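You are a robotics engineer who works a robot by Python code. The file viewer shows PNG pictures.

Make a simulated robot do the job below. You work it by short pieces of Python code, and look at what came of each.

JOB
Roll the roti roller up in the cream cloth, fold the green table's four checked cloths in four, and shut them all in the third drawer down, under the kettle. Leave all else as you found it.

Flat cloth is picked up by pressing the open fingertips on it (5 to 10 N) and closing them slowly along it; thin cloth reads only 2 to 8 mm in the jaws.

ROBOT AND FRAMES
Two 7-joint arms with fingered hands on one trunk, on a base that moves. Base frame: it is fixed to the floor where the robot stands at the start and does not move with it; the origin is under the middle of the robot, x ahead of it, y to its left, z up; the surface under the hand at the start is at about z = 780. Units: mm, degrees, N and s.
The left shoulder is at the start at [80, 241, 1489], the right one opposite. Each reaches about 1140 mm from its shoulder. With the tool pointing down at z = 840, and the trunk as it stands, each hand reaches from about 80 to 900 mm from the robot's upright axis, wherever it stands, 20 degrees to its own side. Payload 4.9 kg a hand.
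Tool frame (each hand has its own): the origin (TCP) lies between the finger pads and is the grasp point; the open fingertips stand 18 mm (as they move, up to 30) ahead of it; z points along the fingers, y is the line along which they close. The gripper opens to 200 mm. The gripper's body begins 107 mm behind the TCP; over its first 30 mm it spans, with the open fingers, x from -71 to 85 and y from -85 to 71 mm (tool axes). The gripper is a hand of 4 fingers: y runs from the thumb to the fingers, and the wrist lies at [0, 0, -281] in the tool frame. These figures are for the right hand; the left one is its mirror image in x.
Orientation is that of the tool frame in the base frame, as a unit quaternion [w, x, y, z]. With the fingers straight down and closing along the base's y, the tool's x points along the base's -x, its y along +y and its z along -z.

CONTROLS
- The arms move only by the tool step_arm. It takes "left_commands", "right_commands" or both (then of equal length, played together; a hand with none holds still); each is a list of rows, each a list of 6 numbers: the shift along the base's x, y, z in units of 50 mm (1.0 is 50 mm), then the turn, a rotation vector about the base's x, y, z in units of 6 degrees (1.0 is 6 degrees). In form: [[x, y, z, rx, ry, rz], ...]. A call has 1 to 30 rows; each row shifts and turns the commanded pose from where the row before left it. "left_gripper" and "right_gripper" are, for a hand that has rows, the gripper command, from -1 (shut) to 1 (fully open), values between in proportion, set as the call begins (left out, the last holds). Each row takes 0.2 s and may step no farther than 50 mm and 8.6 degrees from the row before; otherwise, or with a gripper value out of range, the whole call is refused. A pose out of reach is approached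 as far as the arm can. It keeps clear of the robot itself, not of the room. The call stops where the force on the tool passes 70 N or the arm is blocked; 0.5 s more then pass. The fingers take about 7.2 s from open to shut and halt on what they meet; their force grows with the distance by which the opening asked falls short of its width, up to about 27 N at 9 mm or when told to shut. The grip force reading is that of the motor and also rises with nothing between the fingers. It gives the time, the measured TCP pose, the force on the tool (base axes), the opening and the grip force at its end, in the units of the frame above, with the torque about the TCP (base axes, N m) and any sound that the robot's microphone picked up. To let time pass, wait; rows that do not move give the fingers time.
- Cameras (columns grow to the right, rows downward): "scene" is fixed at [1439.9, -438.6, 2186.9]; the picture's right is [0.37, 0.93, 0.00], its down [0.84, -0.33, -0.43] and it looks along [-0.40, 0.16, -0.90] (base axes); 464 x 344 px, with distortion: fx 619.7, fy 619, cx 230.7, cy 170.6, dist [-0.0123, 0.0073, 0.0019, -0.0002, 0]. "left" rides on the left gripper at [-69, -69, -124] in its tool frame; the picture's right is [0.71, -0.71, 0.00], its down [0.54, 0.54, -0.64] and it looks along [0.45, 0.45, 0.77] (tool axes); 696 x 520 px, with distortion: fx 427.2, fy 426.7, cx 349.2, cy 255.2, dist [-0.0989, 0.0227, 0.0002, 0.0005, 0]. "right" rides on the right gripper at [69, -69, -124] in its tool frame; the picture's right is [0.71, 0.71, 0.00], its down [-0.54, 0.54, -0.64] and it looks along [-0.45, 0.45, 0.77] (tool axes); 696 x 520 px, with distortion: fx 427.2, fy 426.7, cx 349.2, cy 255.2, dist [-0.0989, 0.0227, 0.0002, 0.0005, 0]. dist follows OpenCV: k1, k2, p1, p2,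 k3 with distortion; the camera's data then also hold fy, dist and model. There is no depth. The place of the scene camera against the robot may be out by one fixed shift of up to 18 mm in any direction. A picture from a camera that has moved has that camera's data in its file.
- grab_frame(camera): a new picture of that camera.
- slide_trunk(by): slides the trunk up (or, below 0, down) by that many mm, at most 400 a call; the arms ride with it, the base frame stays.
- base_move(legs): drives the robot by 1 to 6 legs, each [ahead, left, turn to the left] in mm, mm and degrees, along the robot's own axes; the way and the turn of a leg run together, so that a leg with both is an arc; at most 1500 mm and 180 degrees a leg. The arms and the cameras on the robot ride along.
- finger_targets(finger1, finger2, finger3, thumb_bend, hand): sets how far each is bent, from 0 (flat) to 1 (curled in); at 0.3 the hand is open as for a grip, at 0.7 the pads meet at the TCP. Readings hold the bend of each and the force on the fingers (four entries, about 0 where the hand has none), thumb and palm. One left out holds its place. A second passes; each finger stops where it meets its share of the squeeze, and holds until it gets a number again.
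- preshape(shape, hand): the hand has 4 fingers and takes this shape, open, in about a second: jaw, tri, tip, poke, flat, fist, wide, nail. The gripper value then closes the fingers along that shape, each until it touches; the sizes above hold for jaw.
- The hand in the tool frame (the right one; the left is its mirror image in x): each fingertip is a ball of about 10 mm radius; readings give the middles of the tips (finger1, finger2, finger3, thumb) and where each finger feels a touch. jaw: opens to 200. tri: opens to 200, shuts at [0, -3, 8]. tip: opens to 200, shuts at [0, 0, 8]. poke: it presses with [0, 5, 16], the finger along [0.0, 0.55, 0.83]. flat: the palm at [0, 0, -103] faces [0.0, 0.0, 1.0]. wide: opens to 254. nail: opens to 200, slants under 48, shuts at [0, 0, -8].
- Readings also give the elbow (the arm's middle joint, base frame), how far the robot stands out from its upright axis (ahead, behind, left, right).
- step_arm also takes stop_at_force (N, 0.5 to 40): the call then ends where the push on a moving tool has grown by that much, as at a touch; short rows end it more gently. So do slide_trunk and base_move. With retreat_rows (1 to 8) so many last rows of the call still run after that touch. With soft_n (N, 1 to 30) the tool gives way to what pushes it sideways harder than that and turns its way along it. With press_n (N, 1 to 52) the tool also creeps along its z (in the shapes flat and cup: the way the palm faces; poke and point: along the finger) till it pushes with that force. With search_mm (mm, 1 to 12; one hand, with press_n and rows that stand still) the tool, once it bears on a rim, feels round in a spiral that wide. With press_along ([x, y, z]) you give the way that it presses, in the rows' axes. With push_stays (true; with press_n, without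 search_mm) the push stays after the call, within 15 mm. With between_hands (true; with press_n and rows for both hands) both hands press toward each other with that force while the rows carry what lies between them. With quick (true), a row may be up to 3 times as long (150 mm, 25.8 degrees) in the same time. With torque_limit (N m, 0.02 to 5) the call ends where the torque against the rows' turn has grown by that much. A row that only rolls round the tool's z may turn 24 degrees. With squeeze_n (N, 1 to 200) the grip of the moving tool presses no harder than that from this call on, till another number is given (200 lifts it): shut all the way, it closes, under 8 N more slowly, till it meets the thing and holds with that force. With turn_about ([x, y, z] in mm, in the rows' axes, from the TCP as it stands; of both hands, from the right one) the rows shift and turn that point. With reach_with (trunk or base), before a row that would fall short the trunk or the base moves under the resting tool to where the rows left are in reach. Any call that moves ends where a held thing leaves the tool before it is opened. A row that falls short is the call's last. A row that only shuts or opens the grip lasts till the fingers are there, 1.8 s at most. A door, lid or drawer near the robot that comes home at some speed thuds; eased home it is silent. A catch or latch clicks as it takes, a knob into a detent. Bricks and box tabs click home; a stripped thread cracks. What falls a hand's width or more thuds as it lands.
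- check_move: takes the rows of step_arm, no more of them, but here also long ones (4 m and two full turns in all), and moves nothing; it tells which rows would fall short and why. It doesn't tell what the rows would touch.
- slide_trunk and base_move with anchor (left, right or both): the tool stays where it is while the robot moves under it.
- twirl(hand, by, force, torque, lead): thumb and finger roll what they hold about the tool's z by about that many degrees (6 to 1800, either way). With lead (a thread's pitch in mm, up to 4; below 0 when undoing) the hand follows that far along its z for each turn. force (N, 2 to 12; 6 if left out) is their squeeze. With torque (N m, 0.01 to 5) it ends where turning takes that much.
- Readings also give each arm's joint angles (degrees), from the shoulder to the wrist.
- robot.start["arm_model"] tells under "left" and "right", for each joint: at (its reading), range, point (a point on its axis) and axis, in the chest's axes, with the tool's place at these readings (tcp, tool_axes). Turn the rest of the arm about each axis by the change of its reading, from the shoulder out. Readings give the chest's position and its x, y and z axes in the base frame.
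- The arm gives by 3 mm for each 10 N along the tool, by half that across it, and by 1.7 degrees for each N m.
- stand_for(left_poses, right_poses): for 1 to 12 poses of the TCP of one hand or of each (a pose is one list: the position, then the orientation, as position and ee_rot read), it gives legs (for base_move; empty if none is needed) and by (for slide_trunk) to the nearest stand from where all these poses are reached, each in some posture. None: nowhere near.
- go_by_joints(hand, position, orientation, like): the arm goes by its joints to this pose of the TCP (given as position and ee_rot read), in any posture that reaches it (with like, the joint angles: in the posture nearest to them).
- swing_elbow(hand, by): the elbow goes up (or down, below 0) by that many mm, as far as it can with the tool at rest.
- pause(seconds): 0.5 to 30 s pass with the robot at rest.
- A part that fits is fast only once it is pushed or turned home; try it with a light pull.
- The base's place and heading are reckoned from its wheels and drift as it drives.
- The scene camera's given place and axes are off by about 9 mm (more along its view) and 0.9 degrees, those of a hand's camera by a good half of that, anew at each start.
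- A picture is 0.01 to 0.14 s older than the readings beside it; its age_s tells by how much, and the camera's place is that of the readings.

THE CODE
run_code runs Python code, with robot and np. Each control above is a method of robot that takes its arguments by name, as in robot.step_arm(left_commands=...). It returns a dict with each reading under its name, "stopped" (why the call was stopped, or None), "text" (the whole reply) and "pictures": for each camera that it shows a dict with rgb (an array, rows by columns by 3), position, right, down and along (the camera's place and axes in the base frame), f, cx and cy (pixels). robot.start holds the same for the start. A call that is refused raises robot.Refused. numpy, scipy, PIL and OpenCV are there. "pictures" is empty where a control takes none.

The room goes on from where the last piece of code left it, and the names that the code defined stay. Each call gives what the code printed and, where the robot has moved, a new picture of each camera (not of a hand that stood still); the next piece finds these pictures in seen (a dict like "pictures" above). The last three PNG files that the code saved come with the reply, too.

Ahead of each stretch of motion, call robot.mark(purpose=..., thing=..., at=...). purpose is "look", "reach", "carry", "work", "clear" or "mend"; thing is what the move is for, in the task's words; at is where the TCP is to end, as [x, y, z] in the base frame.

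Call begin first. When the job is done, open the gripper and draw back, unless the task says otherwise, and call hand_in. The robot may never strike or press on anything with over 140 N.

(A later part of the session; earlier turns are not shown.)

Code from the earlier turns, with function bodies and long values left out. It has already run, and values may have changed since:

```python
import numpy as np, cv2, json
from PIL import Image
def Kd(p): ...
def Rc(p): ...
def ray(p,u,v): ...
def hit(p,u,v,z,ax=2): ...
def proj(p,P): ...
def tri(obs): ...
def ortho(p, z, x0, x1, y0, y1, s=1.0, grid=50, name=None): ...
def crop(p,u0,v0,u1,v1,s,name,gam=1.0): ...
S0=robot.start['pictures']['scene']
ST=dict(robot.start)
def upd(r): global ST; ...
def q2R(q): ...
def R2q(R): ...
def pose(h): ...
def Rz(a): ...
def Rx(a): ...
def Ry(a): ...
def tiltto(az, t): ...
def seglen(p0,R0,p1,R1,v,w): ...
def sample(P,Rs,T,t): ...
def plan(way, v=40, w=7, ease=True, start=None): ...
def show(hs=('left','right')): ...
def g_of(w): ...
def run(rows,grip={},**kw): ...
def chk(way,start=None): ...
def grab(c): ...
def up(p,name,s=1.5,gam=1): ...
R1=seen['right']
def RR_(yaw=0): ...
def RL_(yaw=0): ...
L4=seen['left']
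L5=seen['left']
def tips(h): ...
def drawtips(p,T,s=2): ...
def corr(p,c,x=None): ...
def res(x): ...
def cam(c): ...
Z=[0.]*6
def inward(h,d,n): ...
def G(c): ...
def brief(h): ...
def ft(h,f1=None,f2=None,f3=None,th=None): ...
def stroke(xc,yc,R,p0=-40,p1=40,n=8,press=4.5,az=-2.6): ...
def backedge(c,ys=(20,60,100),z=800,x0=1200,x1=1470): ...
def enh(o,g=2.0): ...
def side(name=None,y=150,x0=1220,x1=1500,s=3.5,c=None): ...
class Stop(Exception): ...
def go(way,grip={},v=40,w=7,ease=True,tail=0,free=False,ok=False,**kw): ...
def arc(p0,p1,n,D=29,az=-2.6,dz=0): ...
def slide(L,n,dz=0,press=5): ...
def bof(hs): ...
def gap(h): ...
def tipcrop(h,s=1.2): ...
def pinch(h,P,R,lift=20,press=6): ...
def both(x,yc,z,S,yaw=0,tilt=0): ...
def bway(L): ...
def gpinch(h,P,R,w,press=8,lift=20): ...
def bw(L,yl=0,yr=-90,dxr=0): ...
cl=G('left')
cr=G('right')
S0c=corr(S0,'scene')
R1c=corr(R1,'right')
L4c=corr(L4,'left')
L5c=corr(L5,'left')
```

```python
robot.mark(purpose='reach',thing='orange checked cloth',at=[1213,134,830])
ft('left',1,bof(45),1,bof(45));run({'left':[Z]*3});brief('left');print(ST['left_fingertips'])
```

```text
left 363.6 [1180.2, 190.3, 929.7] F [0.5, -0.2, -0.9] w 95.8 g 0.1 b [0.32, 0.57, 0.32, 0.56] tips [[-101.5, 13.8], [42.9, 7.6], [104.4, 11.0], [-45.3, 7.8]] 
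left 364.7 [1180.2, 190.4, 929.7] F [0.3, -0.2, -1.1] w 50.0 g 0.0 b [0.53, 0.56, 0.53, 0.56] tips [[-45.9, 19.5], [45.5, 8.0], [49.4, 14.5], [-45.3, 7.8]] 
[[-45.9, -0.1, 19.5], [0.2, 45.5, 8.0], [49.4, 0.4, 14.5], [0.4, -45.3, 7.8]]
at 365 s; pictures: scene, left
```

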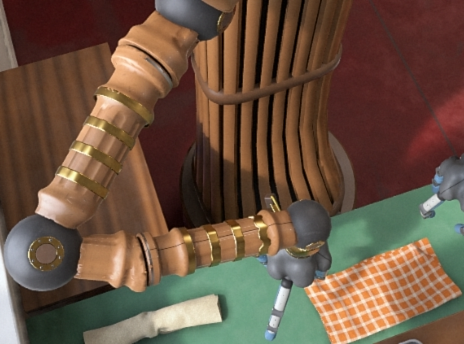

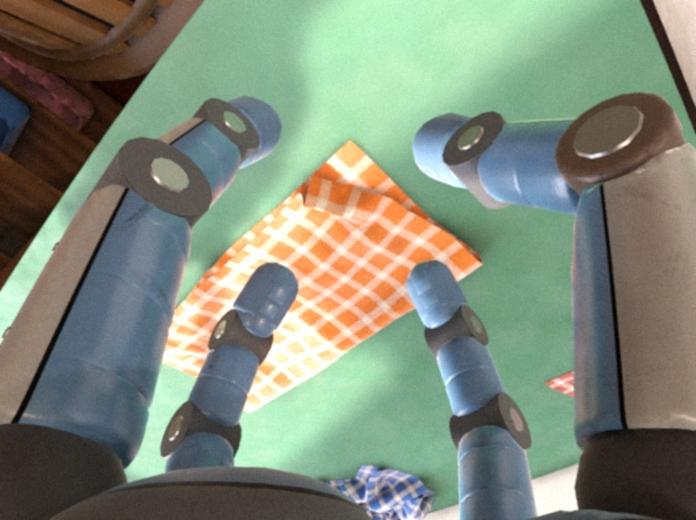

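```python
upd(robot.pause(seconds=1.5));brief('left');print(ST['left_fingertips'])
```

```text
left 366.2 [1180.2, 190.3, 929.7] F [0.3, -0.2, -0.9] w 30.2 g 0.0 b [0.73, 0.56, 0.73, 0.56] tips [[-3.6, 3.6], [45.5, 8.0], [9.2, -1.3], [-45.3, 7.8]] 
[[-3.6, -0.9, 3.6], [0.2, 45.5, 8.0], [9.2, 0.1, -1.3], [0.4, -45.3, 7.8]]
at 366 s; pictures: scene, left
```

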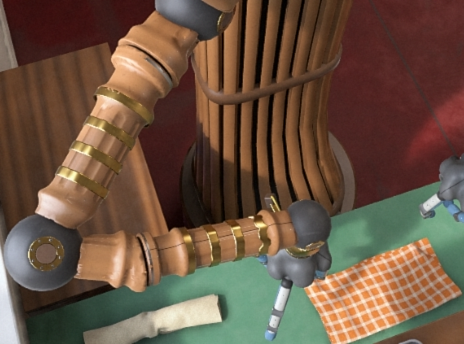

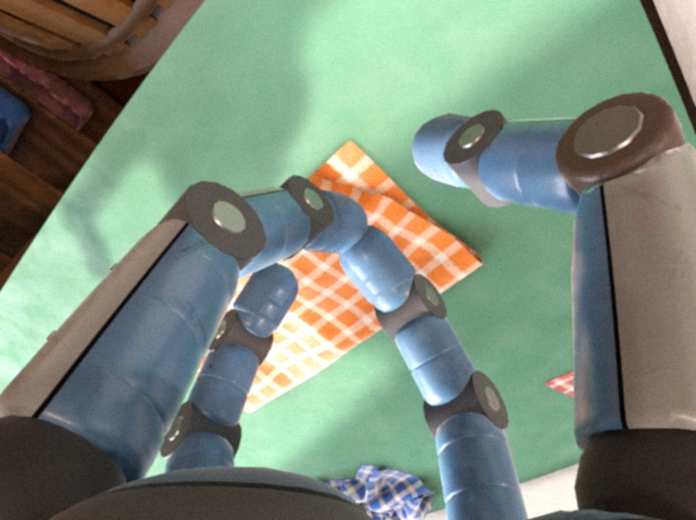

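```python
ft('left',0,None,1,None)
ft('right',1,bof(45),0,bof(45))
upd(robot.pause(seconds=3));brief('left');brief('right');print(ST['left_fingertips'],ST['right_fingertips'])
```

```text
left 367.4 [1180.2, 190.4, 929.7] F [0.2, -0.3, -1.0] w 50.8 g 0.1 b [0.53, 0.56, 0.89, 0.56] tips [[-46.2, 16.9], [45.5, 8.0], [-22.1, -30.3], [-45.3, 7.8]] 
right 368.7 [1189.9, -190.5, 929.9] F [0.0, 0.3, -2.0] w 87.5 g 0.1 b [0.37, 0.56, 0.02, 0.56] tips [[92.4, 11.2], [44.6, 8.1], [-140.5, -9.8], [-44.9, 7.8]] 
left 371.7 [1180.2, 190.4, 929.7] F [0.3, -0.2, -0.9] w 132.8 g 0.0 b [0.03, 0.56, 1.0, 0.56] tips [[-140.3, -9.3], [45.5, 8.0], [-25.8, -56.1], [-45.3, 7.8]] 
right 371.7 [1189.9, -190.5, 929.9] F [0.1, 0.3, -2.1] w 58.3 g 0.0 b [0.94, 0.56, 0.02, 0.56] tips [[-20.2, -46.1], [45.2, 8.2], [-140.5, -9.8], [-44.9, 7.8]] 
[[-140.3, -0.1, -9.3], [0.2, 45.5, 8.0], [-25.8, 0.1, -56.1], [0.4, -45.3, 7.8]] [[-20.2, 0.0, -46.1], [-0.2, 45.2, 8.2], [-140.5, 0.6, -9.8], [-0.1, -44.9, 7.8]]
at 372 s; pictures: scene, right, left
```

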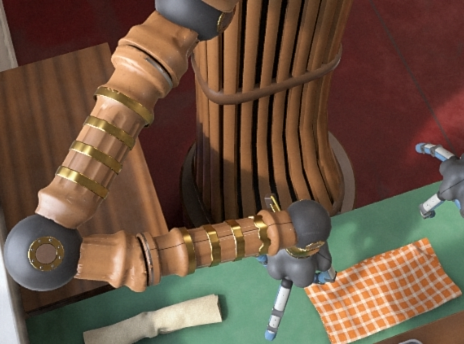

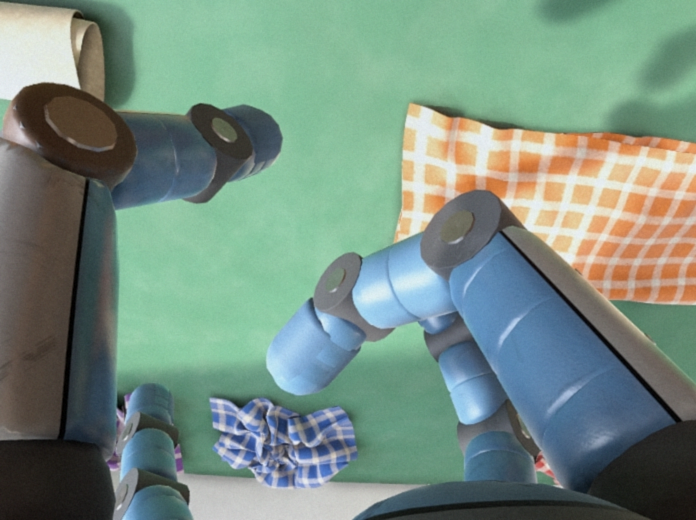

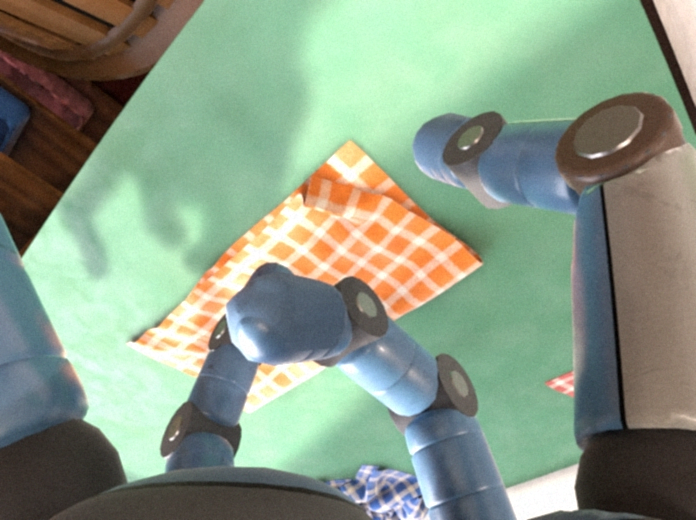

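```python
def tcp_for(h,i,P,R): return np.array(P,float)+[0,0,10]-R.apply(ST[h+'_fingertips'][i])
Rs=tiltto(-90,6)*RL_(0)
robot.mark(purpose='work',thing='orange checked cloth',at=[1208,121,803])
go({'left':[(tcp_for('left',3,(1212,142,815),Rs),Rs)]},v=25,free=True)
c=G('left');fr=[ortho(c,783,1180,1280,90,190,5,10)]
go({'left':[(tcp_for('left',3,(1213,135,786),Rs),Rs)]},v=10,free=True)
run({'left':[Z]*2},press_n=3,press_along=[0,0,-1]);brief('left');print(tips('left')[3])
c=G('left');fr.append(ortho(c,783,1180,1280,90,190,5,10))
run({'left':[[-.015,.11,0,0,0,0]]*6},press_n=3,press_along=[0,0,-1]);brief('left');print(tips('left')[3])
p,_=pose('left');go({'left':[(p+[0,0,35],None)]},v=15,free=True)
c=G('left');fr.append(ortho(c,783,1180,1280,90,190,5,10))
Image.fromarray(np.hstack(fr)).save('a.png')
```

```text
left 375.6 [1212.4, 92.1, 807.8] F [-1.1, 0.4, 0.1] w 132.8 g 0.0 b [0.03, 0.56, 1.0, 0.56] tips [[-140.3, -9.3], [45.5, 8.0], [-25.8, -56.1], [-45.3, 7.8]] 
[1212.7  136.4  795.4]
left 377.3 [1207.5, 124.4, 804.1] F [0.5, -2.7, 3.5] w 131.8 g 0.0 b [0.03, 0.56, 1.0, 0.56] tips [[-140.3, -9.3], [45.5, 8.0], [-25.8, -56.1], [-42.7, 7.0]] 
[1206.6  166.2  792.8]
at 379 s; pictures: scene, right, left, a.png
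```

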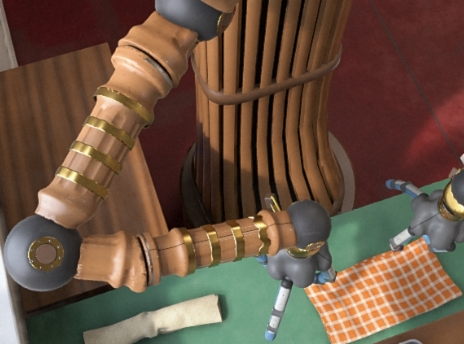

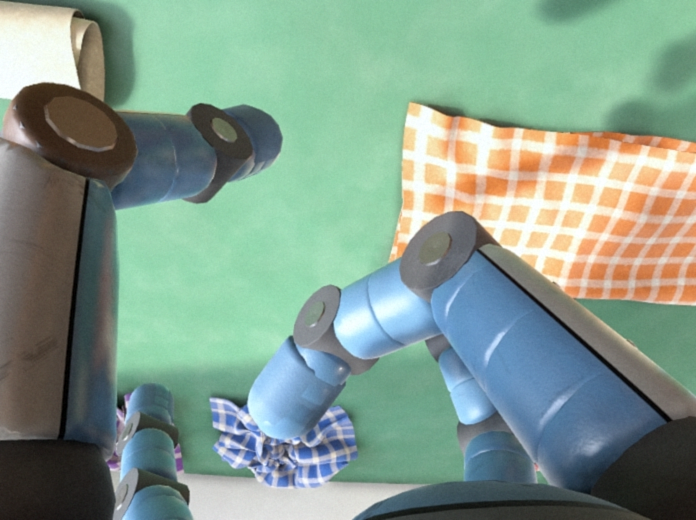

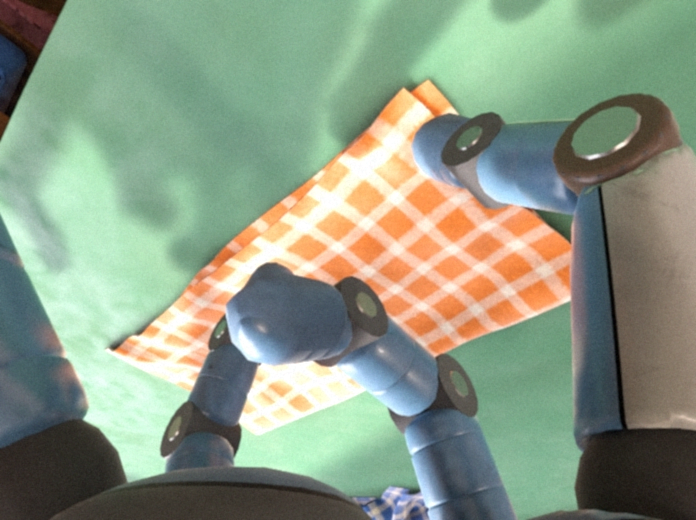

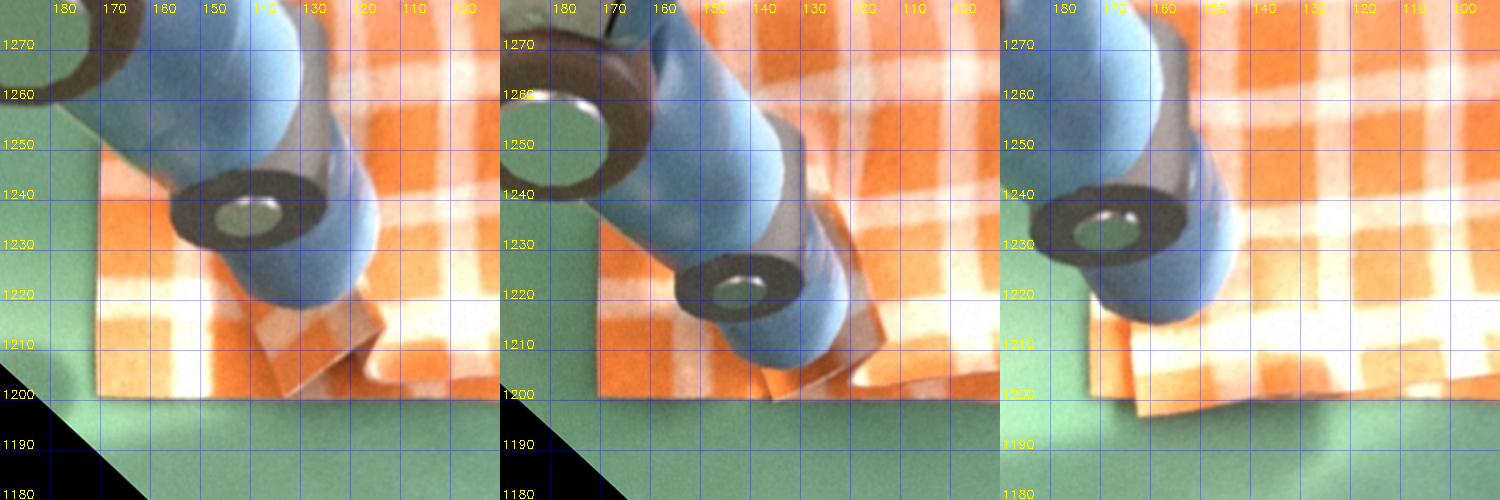

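```python
RLn=tiltto(0,5.5)*tiltto(-90,2.5)*RL_(0);RRf=tiltto(180,5.5)*tiltto(-90,2.5)*RR_(0)
ft('left',None,bof(15),None,bof(44));ft('right',None,bof(44),None,bof(15))
PL=tcp_for('left',3,(1214,176,780.3),RLn);PR=tcp_for('right',1,(1347,179,780.3),RRf);print(PL,PR)
way={'left':[(PL+[-10,0,40],RLn),(PL+[-3,0,32],RLn),(PL+[0,0,22],RLn)],'right':[((1330,-60,900),RR_(-15)),(PR+[25,-30,50],RRf),(PR+[0,0,22],RRf)]}
chk(way)
robot.mark(purpose='reach',thing='orange checked cloth',at=[float(x) for x in PR])
go(way,v=28,free=True);show();print(tips('left'),tips('right'))
cl=G('left');cr=G('right')
Image.fromarray(np.hstack([ortho(cl,782,1180,1390,80,200,4,10),ortho(cr,782,1180,1390,80,200,4,10)])).save('a.png')
```

```text
left 379.8 [1207.8, 125.1, 838.2] F [-0.6, -0.5, -1.5] w 132.8 g 0.0 b [0.03, 0.63, 1.0, 0.56] tips [[-140.3, -9.3], [24.6, 11.1], [-25.8, -56.1], [-45.2, 8.3]] 
right 381.1 [1190.2, -190.6, 930.2] F [0.2, 0.4, -0.4] w 56.9 g 0.2 b [1.0, 0.56, 0.02, 0.7] tips [[-26.4, -56.9], [45.2, 8.2], [-140.5, -9.8], [-15.5, 7.9]] 
[1212.6  131.2  800.5] [1347.8  134.2  800.4]
every row is in reach
left fingertips at the last pose, as now bent (base frame): [[1072.0, 132.0, 819.0], [1213.0, 116.0, 815.0], [1181.0, 134.0, 876.0], [1214.0, 176.0, 812.0]]
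right fingertips at the last pose, as now bent (base frame): [[1379.0, 137.0, 876.0], [1347.0, 179.0, 811.0], [1488.0, 135.0, 819.0], [1347.0, 119.0, 814.0]]
left p [1212.1  131.7  821.8] z [0.09, -0.05, -0.99] y [-0.01, -1.0, 0.05] F [-0.7, -1.4, 0.8] w 132.8 g 0.0 ff [0.0, 0.0, 0.0, 0.0, 0.0, 0.0] el [1095.0, 537.0, 1199.0] J [53.7, 67.6, -122.2, 126.4, 47.1, -77.0, -6.8]
right p [1347.8  135.3  822.3] z [-0.09, -0.05, -0.99] y [-0.0, 1.0, -0.05] F [0.7, -0.4, 0.8] w 53.6 g 0.0 ff [0.0, 0.1, 0.1, 0.0, 0.1, 0.0] el [1255.0, -224.0, 1253.0] J [1.8, 73.7, -106.8, 76.1, 82.0, -73.8, -12.5]
t 385.0 base [751.6, -10.0, 0.4] chest [754.5, -7.7, 1389.5] stopped None
[[1071.6  132.8  817.9]
 [1213.   116.5  814.8]
 [1181.2  134.3  875.2]
 [1213.6  176.5  811.5]] [[1379.3  138.1  876.5]
 [1347.1  180.1  812.1]
 [1488.6  136.3  819.1]
 [1347.5  123.4  816.6]]
at 385 s; pictures: scene, right, left, a.png
```

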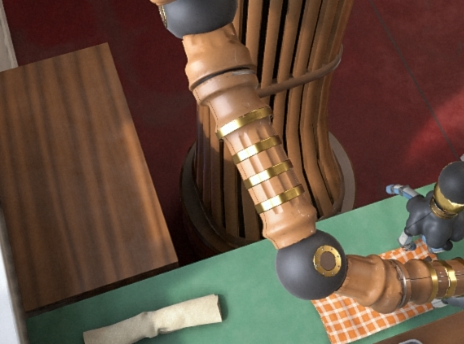

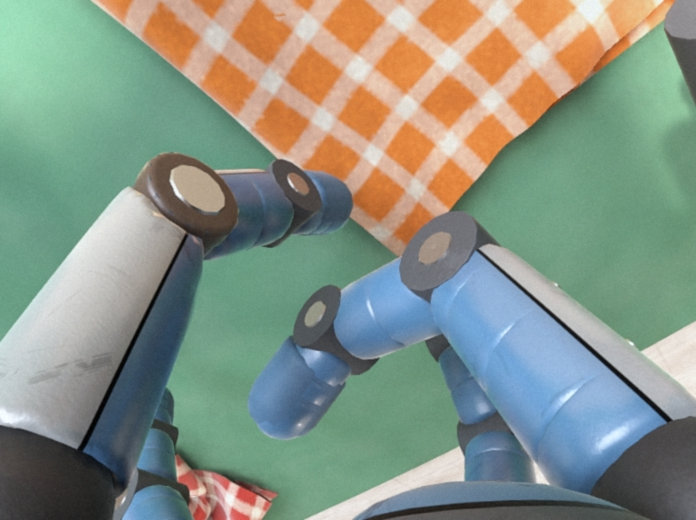

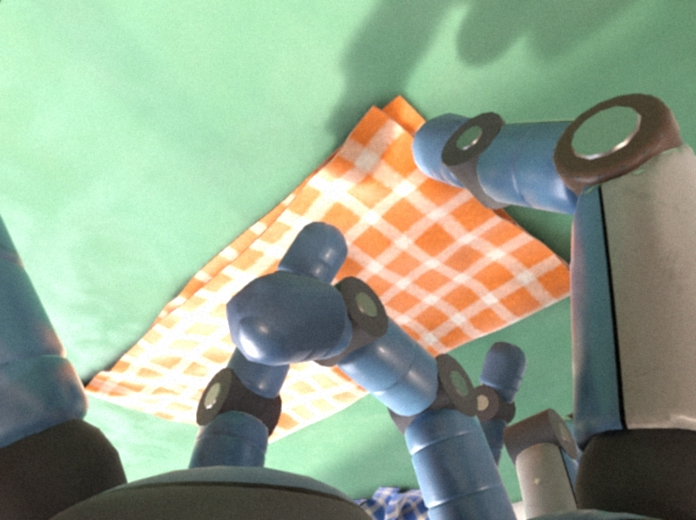

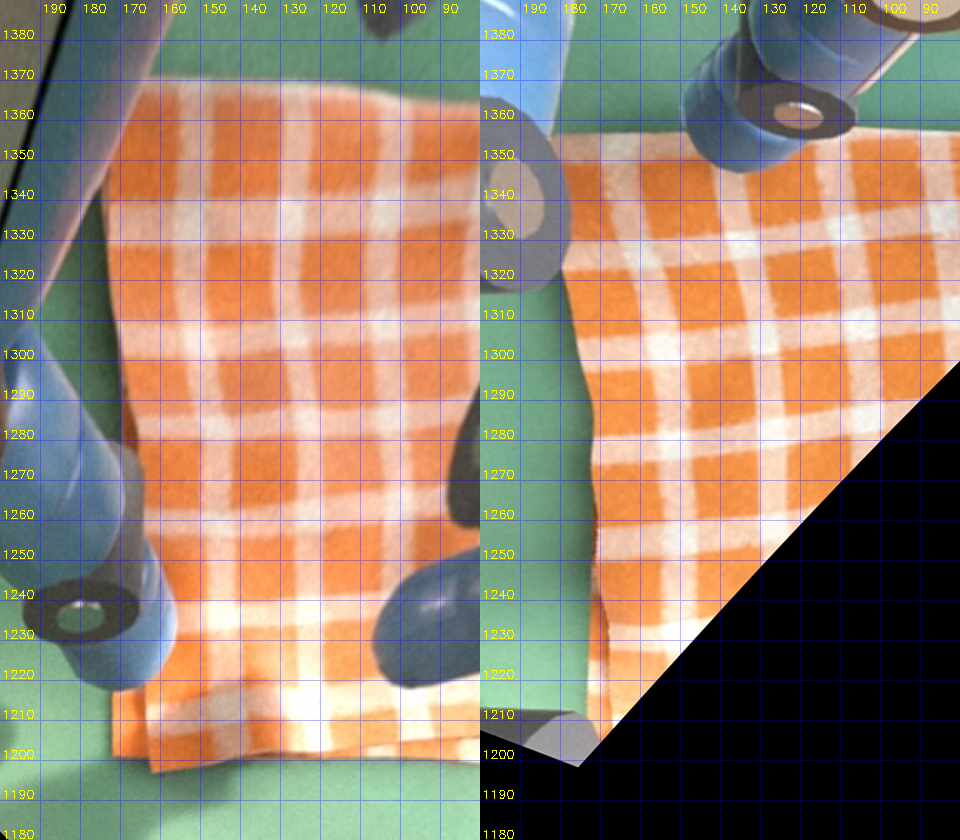

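```python
import inspect
show(['left','right']) if True else None
from PIL import Image
pl=G('left'); pr=G('right'); ps=G('scene')
Image.fromarray(pl['rgb']).save('l.png'); Image.fromarray(pr['rgb']).save('r.png'); Image.fromarray(ps['rgb']).resize((928,688)).save('s.png')
```

```text
left p [1212.1  131.7  821.8] z [0.09, -0.05, -0.99] y [-0.01, -1.0, 0.05] F [-0.7, -1.4, 0.8] w 132.8 g 0.0 ff [0.0, 0.0, 0.0, 0.0, 0.0, 0.0] el [1095.0, 537.0, 1199.0] J [53.7, 67.6, -122.2, 126.4, 47.1, -77.0, -6.8]
right p [1347.8  135.3  822.3] z [-0.09, -0.05, -0.99] y [-0.0, 1.0, -0.05] F [0.7, -0.4, 0.8] w 53.6 g 0.0 ff [0.0, 0.1, 0.1, 0.0, 0.1, 0.0] el [1255.0, -224.0, 1253.0] J [1.8, 73.7, -106.8, 76.1, 82.0, -73.8, -12.5]
t 385.0 base [751.6, -10.0, 0.4] chest [754.5, -7.7, 1389.5] stopped None
at 385 s; pictures: l.png, r.png, s.png
```

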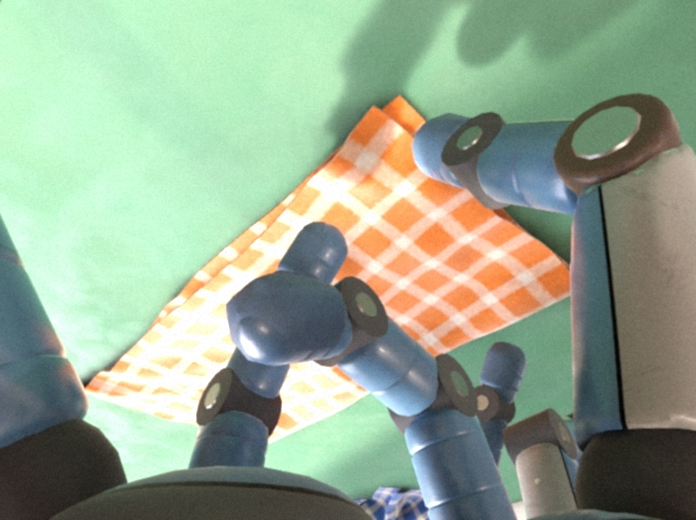

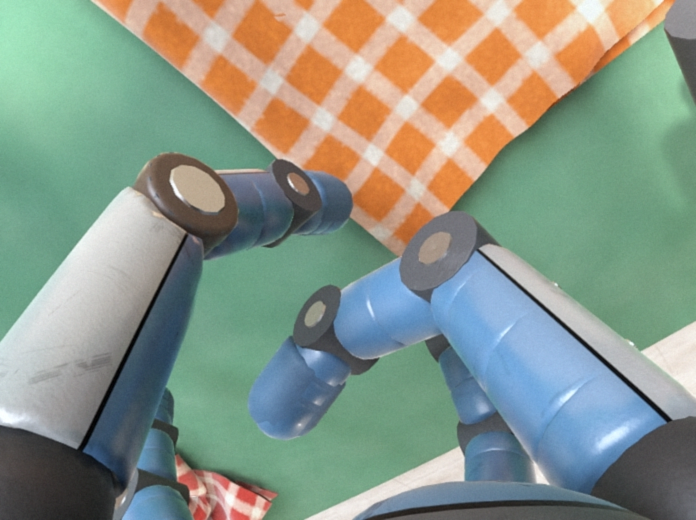

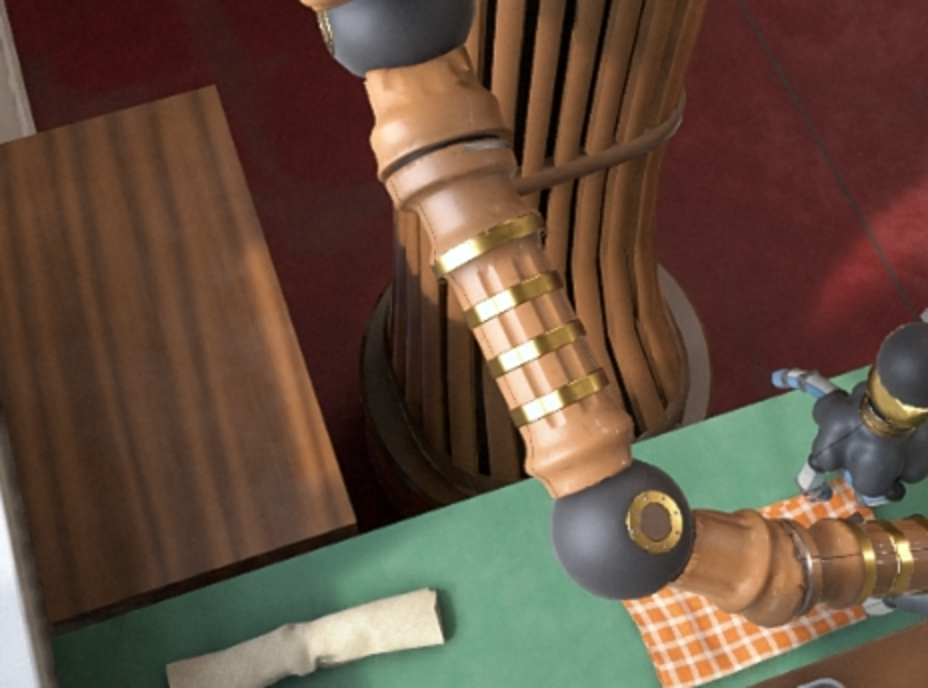

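```python
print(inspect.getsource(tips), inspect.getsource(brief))
print(PL,PR)
for h,P,R in (('left',PL,RLn),('right',PR,RRf)):
    print(h,[np.round(np.array(P)+R.apply(t),1).tolist() for t in ST[h+'_fingertips']])
o1=ortho(pl,783,1170,1400,40,220,s=3,grid=20); o2=ortho(pr,783,1170,1400,40,220,s=3,grid=20)
Image.fromarray(np.hstack([o1,o2])).save('o.png')
```

```text
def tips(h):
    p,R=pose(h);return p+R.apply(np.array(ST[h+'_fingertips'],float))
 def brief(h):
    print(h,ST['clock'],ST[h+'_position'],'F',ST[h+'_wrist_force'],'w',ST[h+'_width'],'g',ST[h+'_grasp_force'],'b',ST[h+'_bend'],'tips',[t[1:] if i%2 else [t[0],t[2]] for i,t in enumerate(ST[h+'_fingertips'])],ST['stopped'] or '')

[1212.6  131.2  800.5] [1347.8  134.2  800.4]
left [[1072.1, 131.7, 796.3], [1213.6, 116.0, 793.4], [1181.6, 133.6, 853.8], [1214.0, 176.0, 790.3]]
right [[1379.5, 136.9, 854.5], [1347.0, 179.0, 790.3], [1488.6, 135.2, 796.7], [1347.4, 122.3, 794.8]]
at 385 s; pictures: o.png
```

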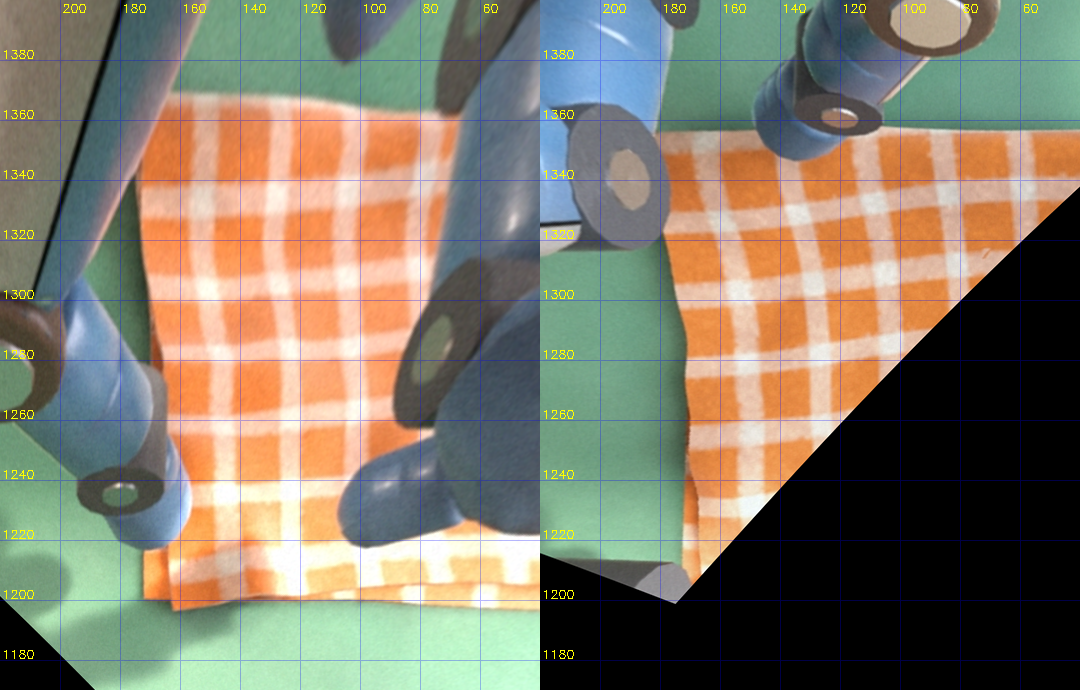

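```python
robot.mark(purpose="reach",thing="orange checked cloth (left end of the strip)",at=[1212,131,800])
PR=np.array([1345.5,134.2,800.4]);PL=np.array(PL)
go({'left':[(PL+[0,0,.5],RLn)],'right':[(PR+[0,0,.5],RRf)]},v=12,free=True)
run({'left':[Z]*3,'right':[Z]*3},press_n=7);brief('left');brief('right')
a=[tipcrop('left')];b=[tipcrop('right')]
print(np.round(tips('left'),1),np.round(tips('right'),1))
print(ST['left_finger_forces'] if 'left_finger_forces' in ST else [k for k in ST if 'left' in k])
Image.fromarray(np.hstack(a+b)).save('o.png')
```

```text
left 387.8 [1212.7, 131.2, 802.0] F [-1.4, 2.4, 9.9] w 132.8 g 4.9 b [0.03, 0.68, 1.0, 0.57] tips [[-140.3, -9.3], [14.3, 8.3], [-25.8, -56.1], [-43.8, 8.5]] 
right 387.8 [1345.3, 134.6, 800.9] F [0.2, 1.9, 7.9] w 53.6 g 2.9 b [1.0, 0.56, 0.02, 0.69] tips [[-26.4, -56.9], [45.2, 7.2], [-140.5, -9.8], [-11.6, 6.2]] 
[[1072.1  132.   798.1]
 [1214.   116.6  794.3]
 [1181.8  133.2  855.4]
 [1214.1  174.7  792. ]] [[1376.8  136.8  855.1]
 [1344.6  179.5  792.2]
 [1486.1  135.9  797.7]
 [1345.   122.8  795.1]]
['left_position', 'left_ee_rot', 'left_wrist_force', 'left_ft_torque', 'left_width', 'left_grasp_force', 'left_shape', 'left_bend', 'left_finger forces', 'left_fingertips', 'left_joint angles', 'left_elbow', 'trunk travel left (down, up)', "left joints allow a turn about the tool's z of", 'left_mean force', 'stopped in row 1 (left hand)', 'stopped in row 3 (left hand)', 'stopped in row 4 (left hand)', 'left_touch']
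at 388 s; pictures: scene, right, left, o.png
```

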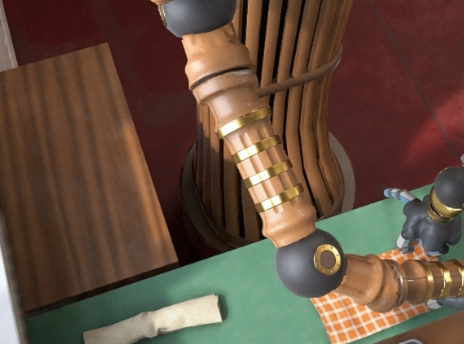

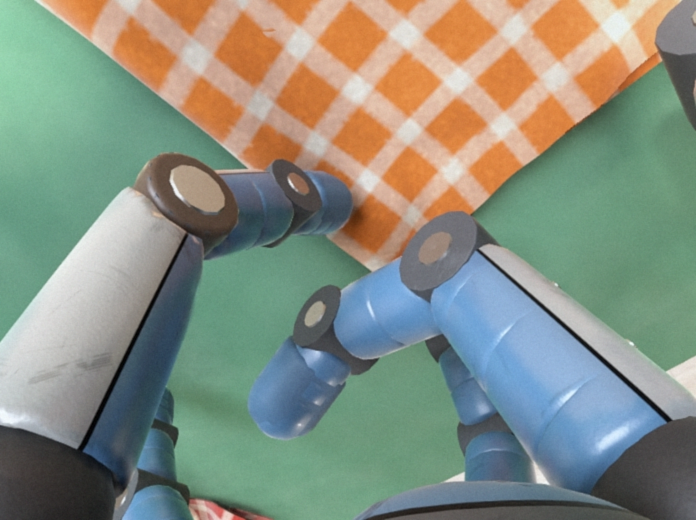

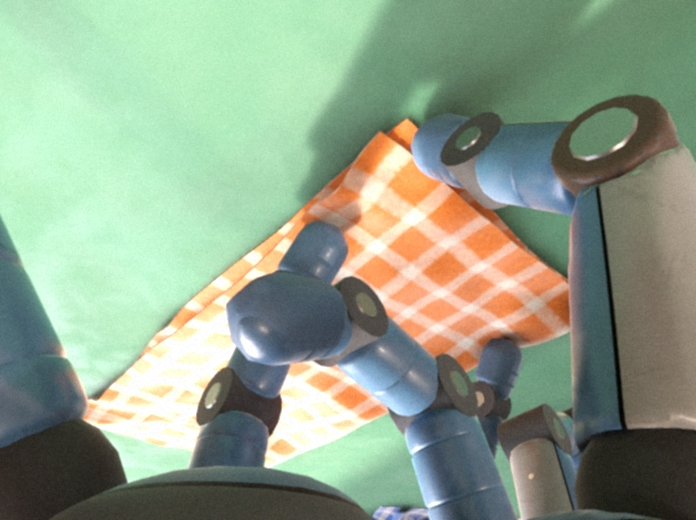

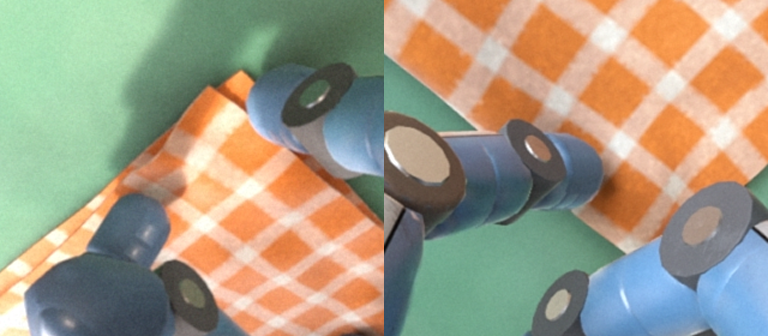

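```python
robot.mark(purpose="work",thing="orange checked cloth (pinch up both layers)",at=[1212,131,800])
print(ST['left_finger forces'],ST['right_finger forces'])
a=[];b=[]
ft('left',None,None,None,.68);a.append(tipcrop('left'))
ft('right',None,.68,None,None);b.append(tipcrop('right'))
print(ST['left_finger forces'],ST['right_finger forces'])
Image.fromarray(np.hstack(a+b)).save('o.png')
```

```text
[0.1, 0.1, 0.0, 0.1, 9.9, 0.0] [0.0, 6.7, 0.1, 0.0, 0.0, 0.0]
left 389.1 [1213.7, 129.9, 799.9] F [0.4, 0.9, 3.8] w 125.6 g 0.0 b [0.03, 0.69, 1.0, 0.75] tips [[-140.3, -9.3], [13.2, 7.5], [-25.8, -56.1], [-6.1, 4.6]] 
right 390.5 [1345.1, 136.8, 802.2] F [-0.2, 4.5, 7.0] w 53.6 g 3.9 b [1.0, 0.56, 0.02, 0.69] tips [[-26.4, -56.9], [42.8, 8.5], [-140.5, -9.8], [-11.6, 6.2]] 
[0.1, 0.0, 0.1, 0.0, 0.0, 0.0] [0.0, 7.9, 0.1, 0.0, 0.0, 0.0]
at 391 s; pictures: scene, left, o.png
```

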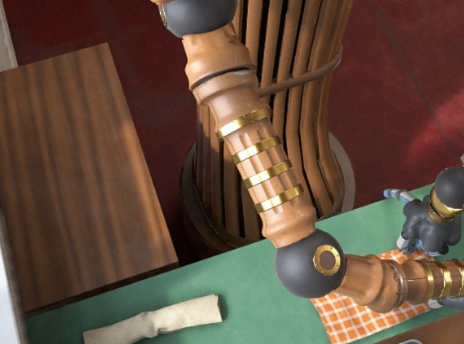

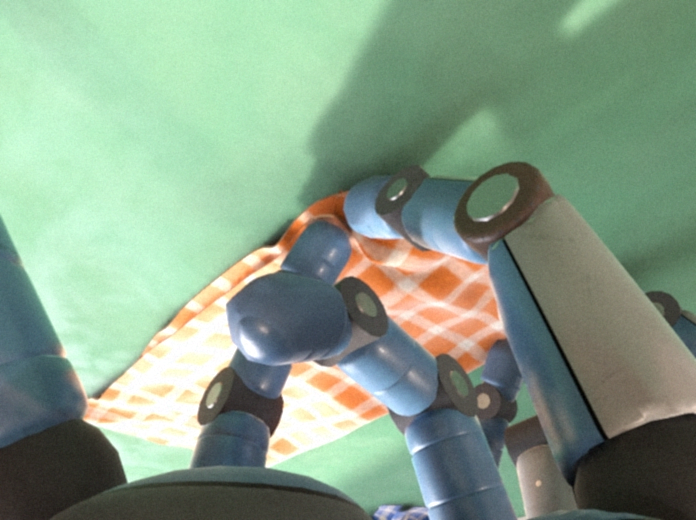

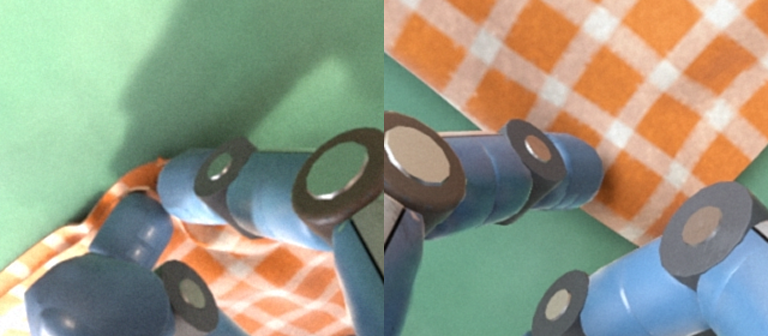

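```python
ft('right',None,.70,None,None);b=[tipcrop('right')]
print(ST['right_finger forces'],gap('left'),gap('right'))
b.append(tipcrop('left',1.2))
Image.fromarray(np.hstack(b)).save('o.png')
```

```text
right 391.4 [1345.3, 137.5, 803.7] F [-0.3, 5.5, 11.1] w 53.6 g 6.4 b [1.0, 0.57, 0.02, 0.69] tips [[-26.4, -56.9], [42.3, 11.2], [-140.5, -9.8], [-11.6, 6.2]] 
[0.0, 11.1, 0.0, 0.1, 0.0, 0.1] 25.271723328653312 54.13178363955875
at 391 s; pictures: scene, o.png
```

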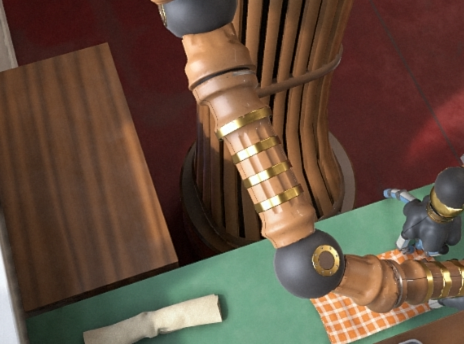

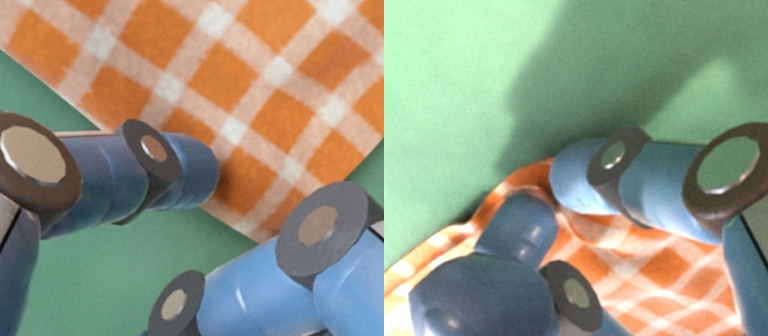

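```python
run({'right':[[0,-2.5/50,.5/50,0,0,0],[0,-2.5/50,.5/50,0,0,0],Z,Z]});brief('right')
b=[tipcrop('right')]
print(ST['right_finger forces'],gap('left'),gap('right'));print(np.round(tips('right'),1))
Image.fromarray(np.hstack(b)).save('o.png')
```

```text
STOP stopped in row 3 (right hand): the held thing left the tool; the commanded pose is now the measured one
right 392.7 [1345.8, 132.6, 803.8] F [0.8, 0.2, 0.3] w 53.6 g 0.0 b [1.0, 0.59, 0.02, 0.69] tips [[-26.4, -56.9], [37.7, 11.8], [-140.5, -9.8], [-11.6, 6.2]] stopped in row 3 (right hand): the held thing left the tool; the commanded pose is now the measured one
[0.0, 0.1, 0.1, 0.0, 0.1, 0.0] 25.271723328653312 49.61743645131216
[[1377.3  133.9  858. ]
 [1344.5  170.1  791.4]
 [1486.6  133.8  800.6]
 [1345.5  120.9  797.8]]
at 393 s; pictures: scene, right, o.png
```

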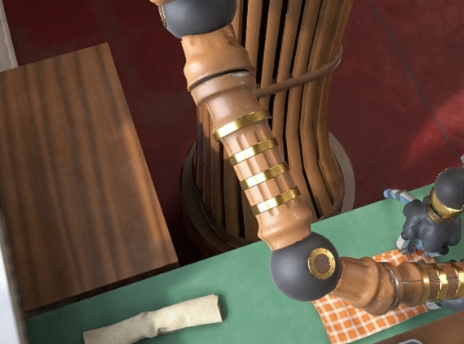

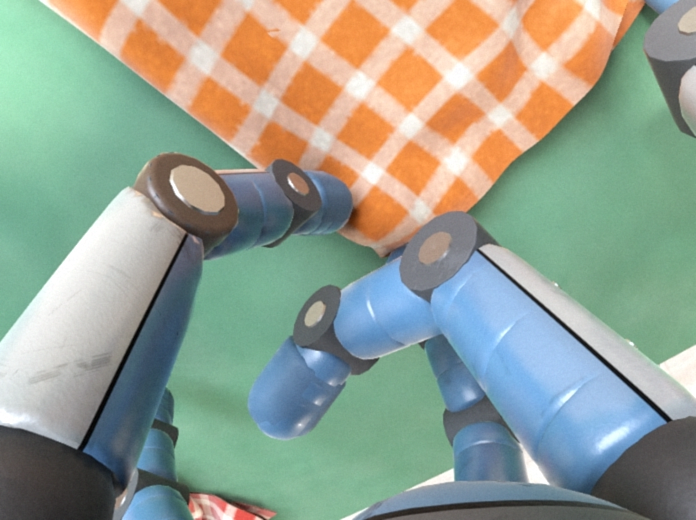

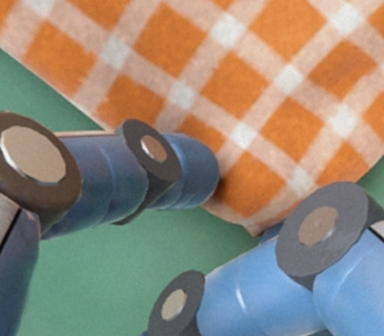

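```python
pr=G('right');pl=G('left')
brief('right');brief('left')
o=cv2.resize(pr['rgb'][130:330,250:480],None,fx=3,fy=3,interpolation=cv2.INTER_CUBIC)
o2=cv2.resize(pl['rgb'][140:340,250:550],None,fx=3,fy=3,interpolation=cv2.INTER_CUBIC)
Image.fromarray(np.hstack([o,o2])).save('o.png')
```

```text
right 392.7 [1345.8, 132.6, 803.8] F [0.8, 0.2, 0.3] w 53.6 g 0.0 b [1.0, 0.59, 0.02, 0.69] tips [[-26.4, -56.9], [37.7, 11.8], [-140.5, -9.8], [-11.6, 6.2]] stopped in row 3 (right hand): the held thing left the tool; the commanded pose is now the measured one
left 392.7 [1213.9, 129.7, 800.5] F [0.2, -0.5, 1.1] w 126.4 g 0.1 b [0.03, 0.69, 1.0, 0.69] tips [[-140.3, -9.3], [13.2, 7.7], [-25.8, -56.1], [-12.0, 5.8]] stopped in row 3 (right hand): the held thing left the tool; the commanded pose is now the measured one
at 393 s; pictures: o.png
```

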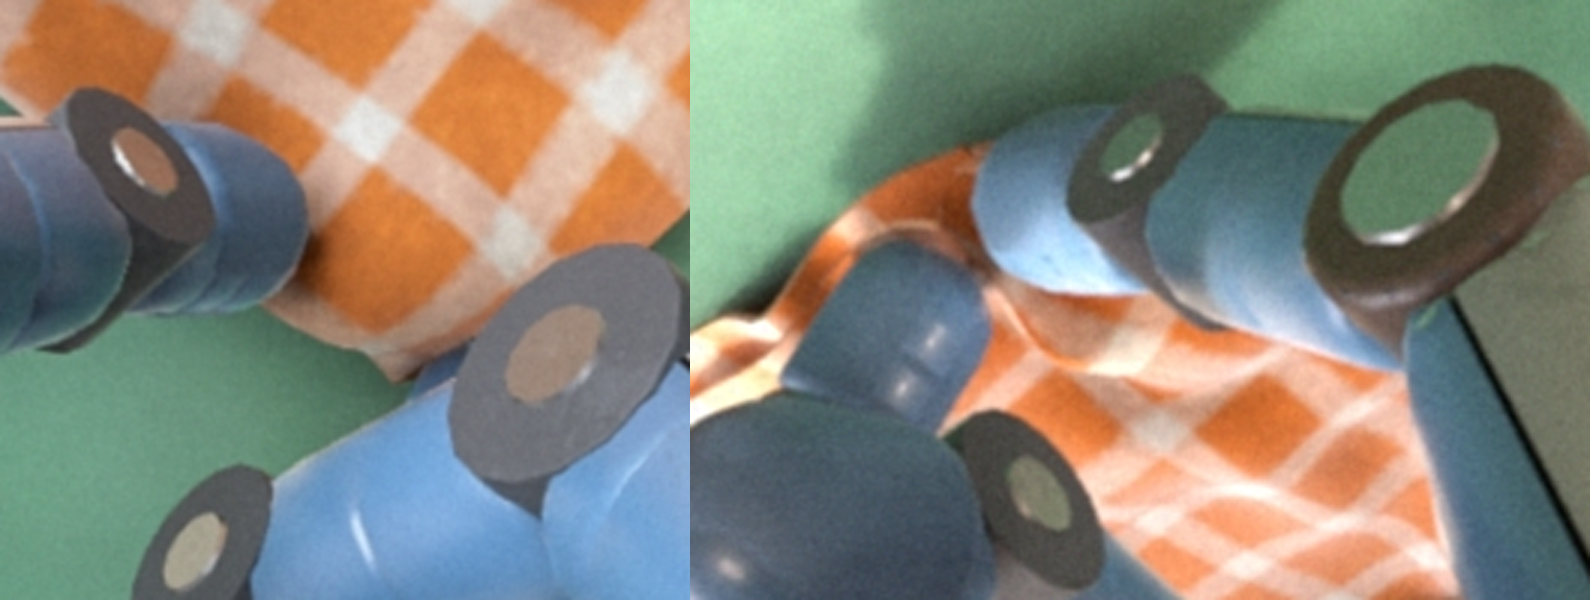

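```python
o1=ortho(pl,783,1170,1400,40,220,s=3,grid=20); o2=ortho(pr,783,1170,1400,40,220,s=3,grid=20)
Image.fromarray(np.hstack([o1,o2])).save('o.png');print(np.round(tips('left'),1))
```

```text
[[1073.4  130.8  796.6]
 [1214.7  116.2  793.5]
 [1183.   132.3  853.9]
 [1214.6  141.4  794.2]]
at 393 s; pictures: o.png
```

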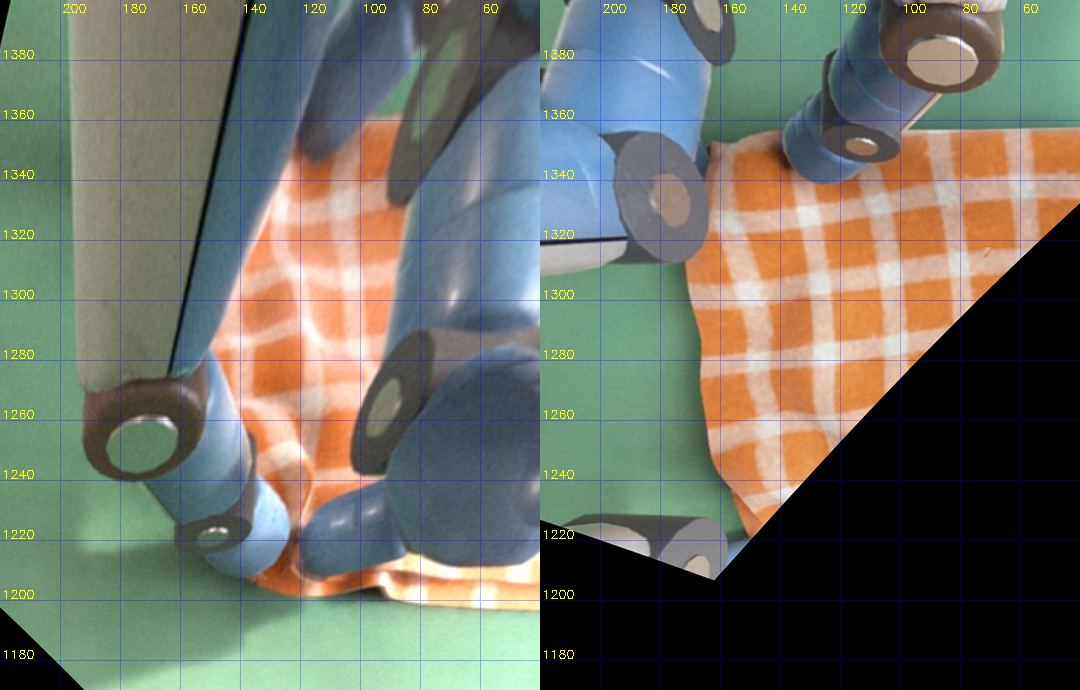

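```python
ft('right',None,.59,None,None)
RRf0=tiltto(180,5.5)*RR_(0);RLn0=tiltto(0,5.5)*RL_(0)
pR=pose('right')[0];pL=pose('left')[0]
go({'right':[([pR[0],pR[1],799.0],RRf0)],'left':[([pL[0],pL[1],799.0],RLn0)]},v=5,w=2,free=True)
run({'left':[Z]*3,'right':[Z]*3},press_n=5);brief('left');brief('right')
print(ST['left_finger forces'],ST['right_finger forces'])
a=[tipcrop('left')];b=[tipcrop('right')]
ft('right',None,.68,None,None);b.append(tipcrop('right'))
print(ST['left_finger forces'],ST['right_finger forces']);print(np.round(tips('right'),1))
Image.fromarray(np.hstack(a+b)).save('o.png')
```

```text
right 394.3 [1345.8, 132.2, 803.3] F [0.2, -0.4, -0.4] w 53.6 g 0.2 b [1.0, 0.59, 0.02, 0.69] tips [[-26.4, -56.9], [38.5, 9.4], [-140.5, -9.8], [-11.6, 6.2]] 
left 396.2 [1212.9, 129.4, 800.3] F [0.9, -2.8, 5.6] w 126.4 g 0.1 b [0.03, 0.69, 1.0, 0.69] tips [[-140.3, -9.3], [12.5, 7.8], [-25.8, -56.1], [-12.0, 5.8]] 
right 396.2 [1345.7, 133.1, 799.3] F [1.3, 1.8, 4.3] w 53.6 g 2.1 b [1.0, 0.59, 0.02, 0.69] tips [[-26.4, -56.9], [36.5, 7.8], [-140.5, -9.8], [-11.6, 6.2]] 
[0.0, 0.0, 0.1, 0.1, 0.0, 0.0] [0.0, 3.8, 0.1, 0.0, 0.0, 0.1]
right 397.5 [1346.4, 136.6, 804.7] F [1.0, 6.1, 14.7] w 53.6 g 5.7 b [1.0, 0.6, 0.02, 0.69] tips [[-26.4, -56.9], [30.6, 14.3], [-140.5, -9.8], [-11.6, 6.2]] 
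[0.0, 0.0, 0.0, 0.0, 0.1, 0.0] [0.1, 12.4, 0.1, 0.0, 0.0, 0.1]
[[1377.7  135.2  859. ]
 [1344.9  167.6  791.3]
 [1487.2  136.8  802.1]
 [1346.   125.2  798.2]]
at 398 s; pictures: scene, right, o.png
```

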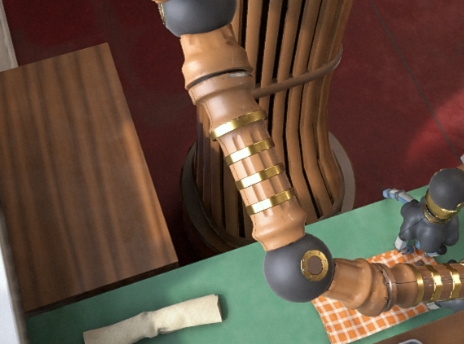

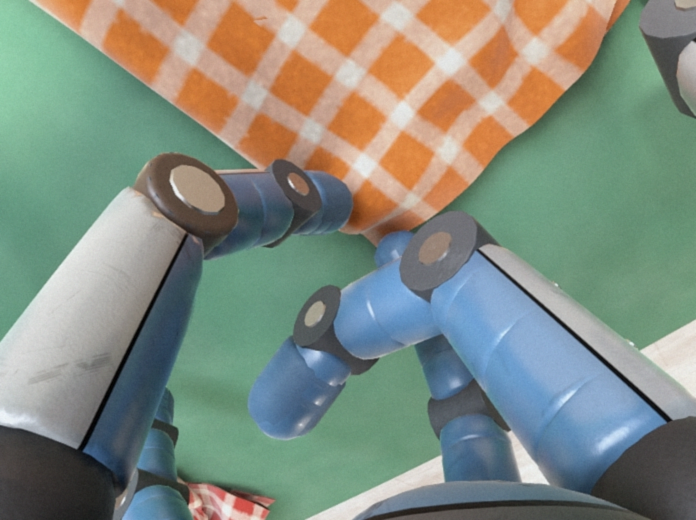

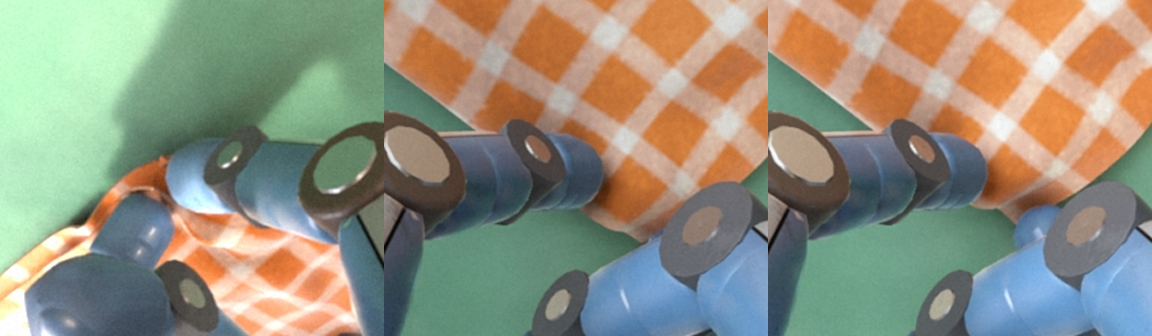

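```python
ft('right',None,.60,None,.66)
RRf1=tiltto(90,4.5)*RRf0
pR=pose('right')[0]
Pn=tcp_for('right',3,[1345,115,782.5],RRf1);print(Pn, Pn+RRf1.apply(ST['right_fingertips'][1]))
go({'right':[(Pn,RRf1)]},v=5,w=2,free=True)
run({'right':[Z]*3},press_n=5);brief('right')
print(ST['right_finger forces']);print(np.round(tips('right'),1))
b=[tipcrop('right')]
Image.fromarray(np.hstack(b)).save('o.png')
```

```text
right 398.8 [1345.8, 132.1, 798.7] F [0.6, -0.2, 3.7] w 55.4 g 0.7 b [1.0, 0.58, 0.02, 0.67] tips [[-26.4, -56.9], [39.2, 7.4], [-140.5, -9.8], [-17.6, 5.6]] 
[1345.3  132.1  799.5] [1345.5  171.8  795.1]
right 400.9 [1345.2, 132.2, 798.5] F [1.0, -1.2, 4.1] w 54.7 g 0.0 b [1.0, 0.6, 0.02, 0.67] tips [[-26.4, -56.9], [34.7, 7.8], [-140.5, -9.8], [-16.2, 5.9]] 
[0.0, 0.1, 0.0, 0.0, 0.0, 0.0]
[[1377.2  128.9  852.4]
 [1344.3  167.3  793.1]
 [1486.   133.7  794.3]
 [1345.4  116.4  791.5]]
at 401 s; pictures: scene, right, o.png
```

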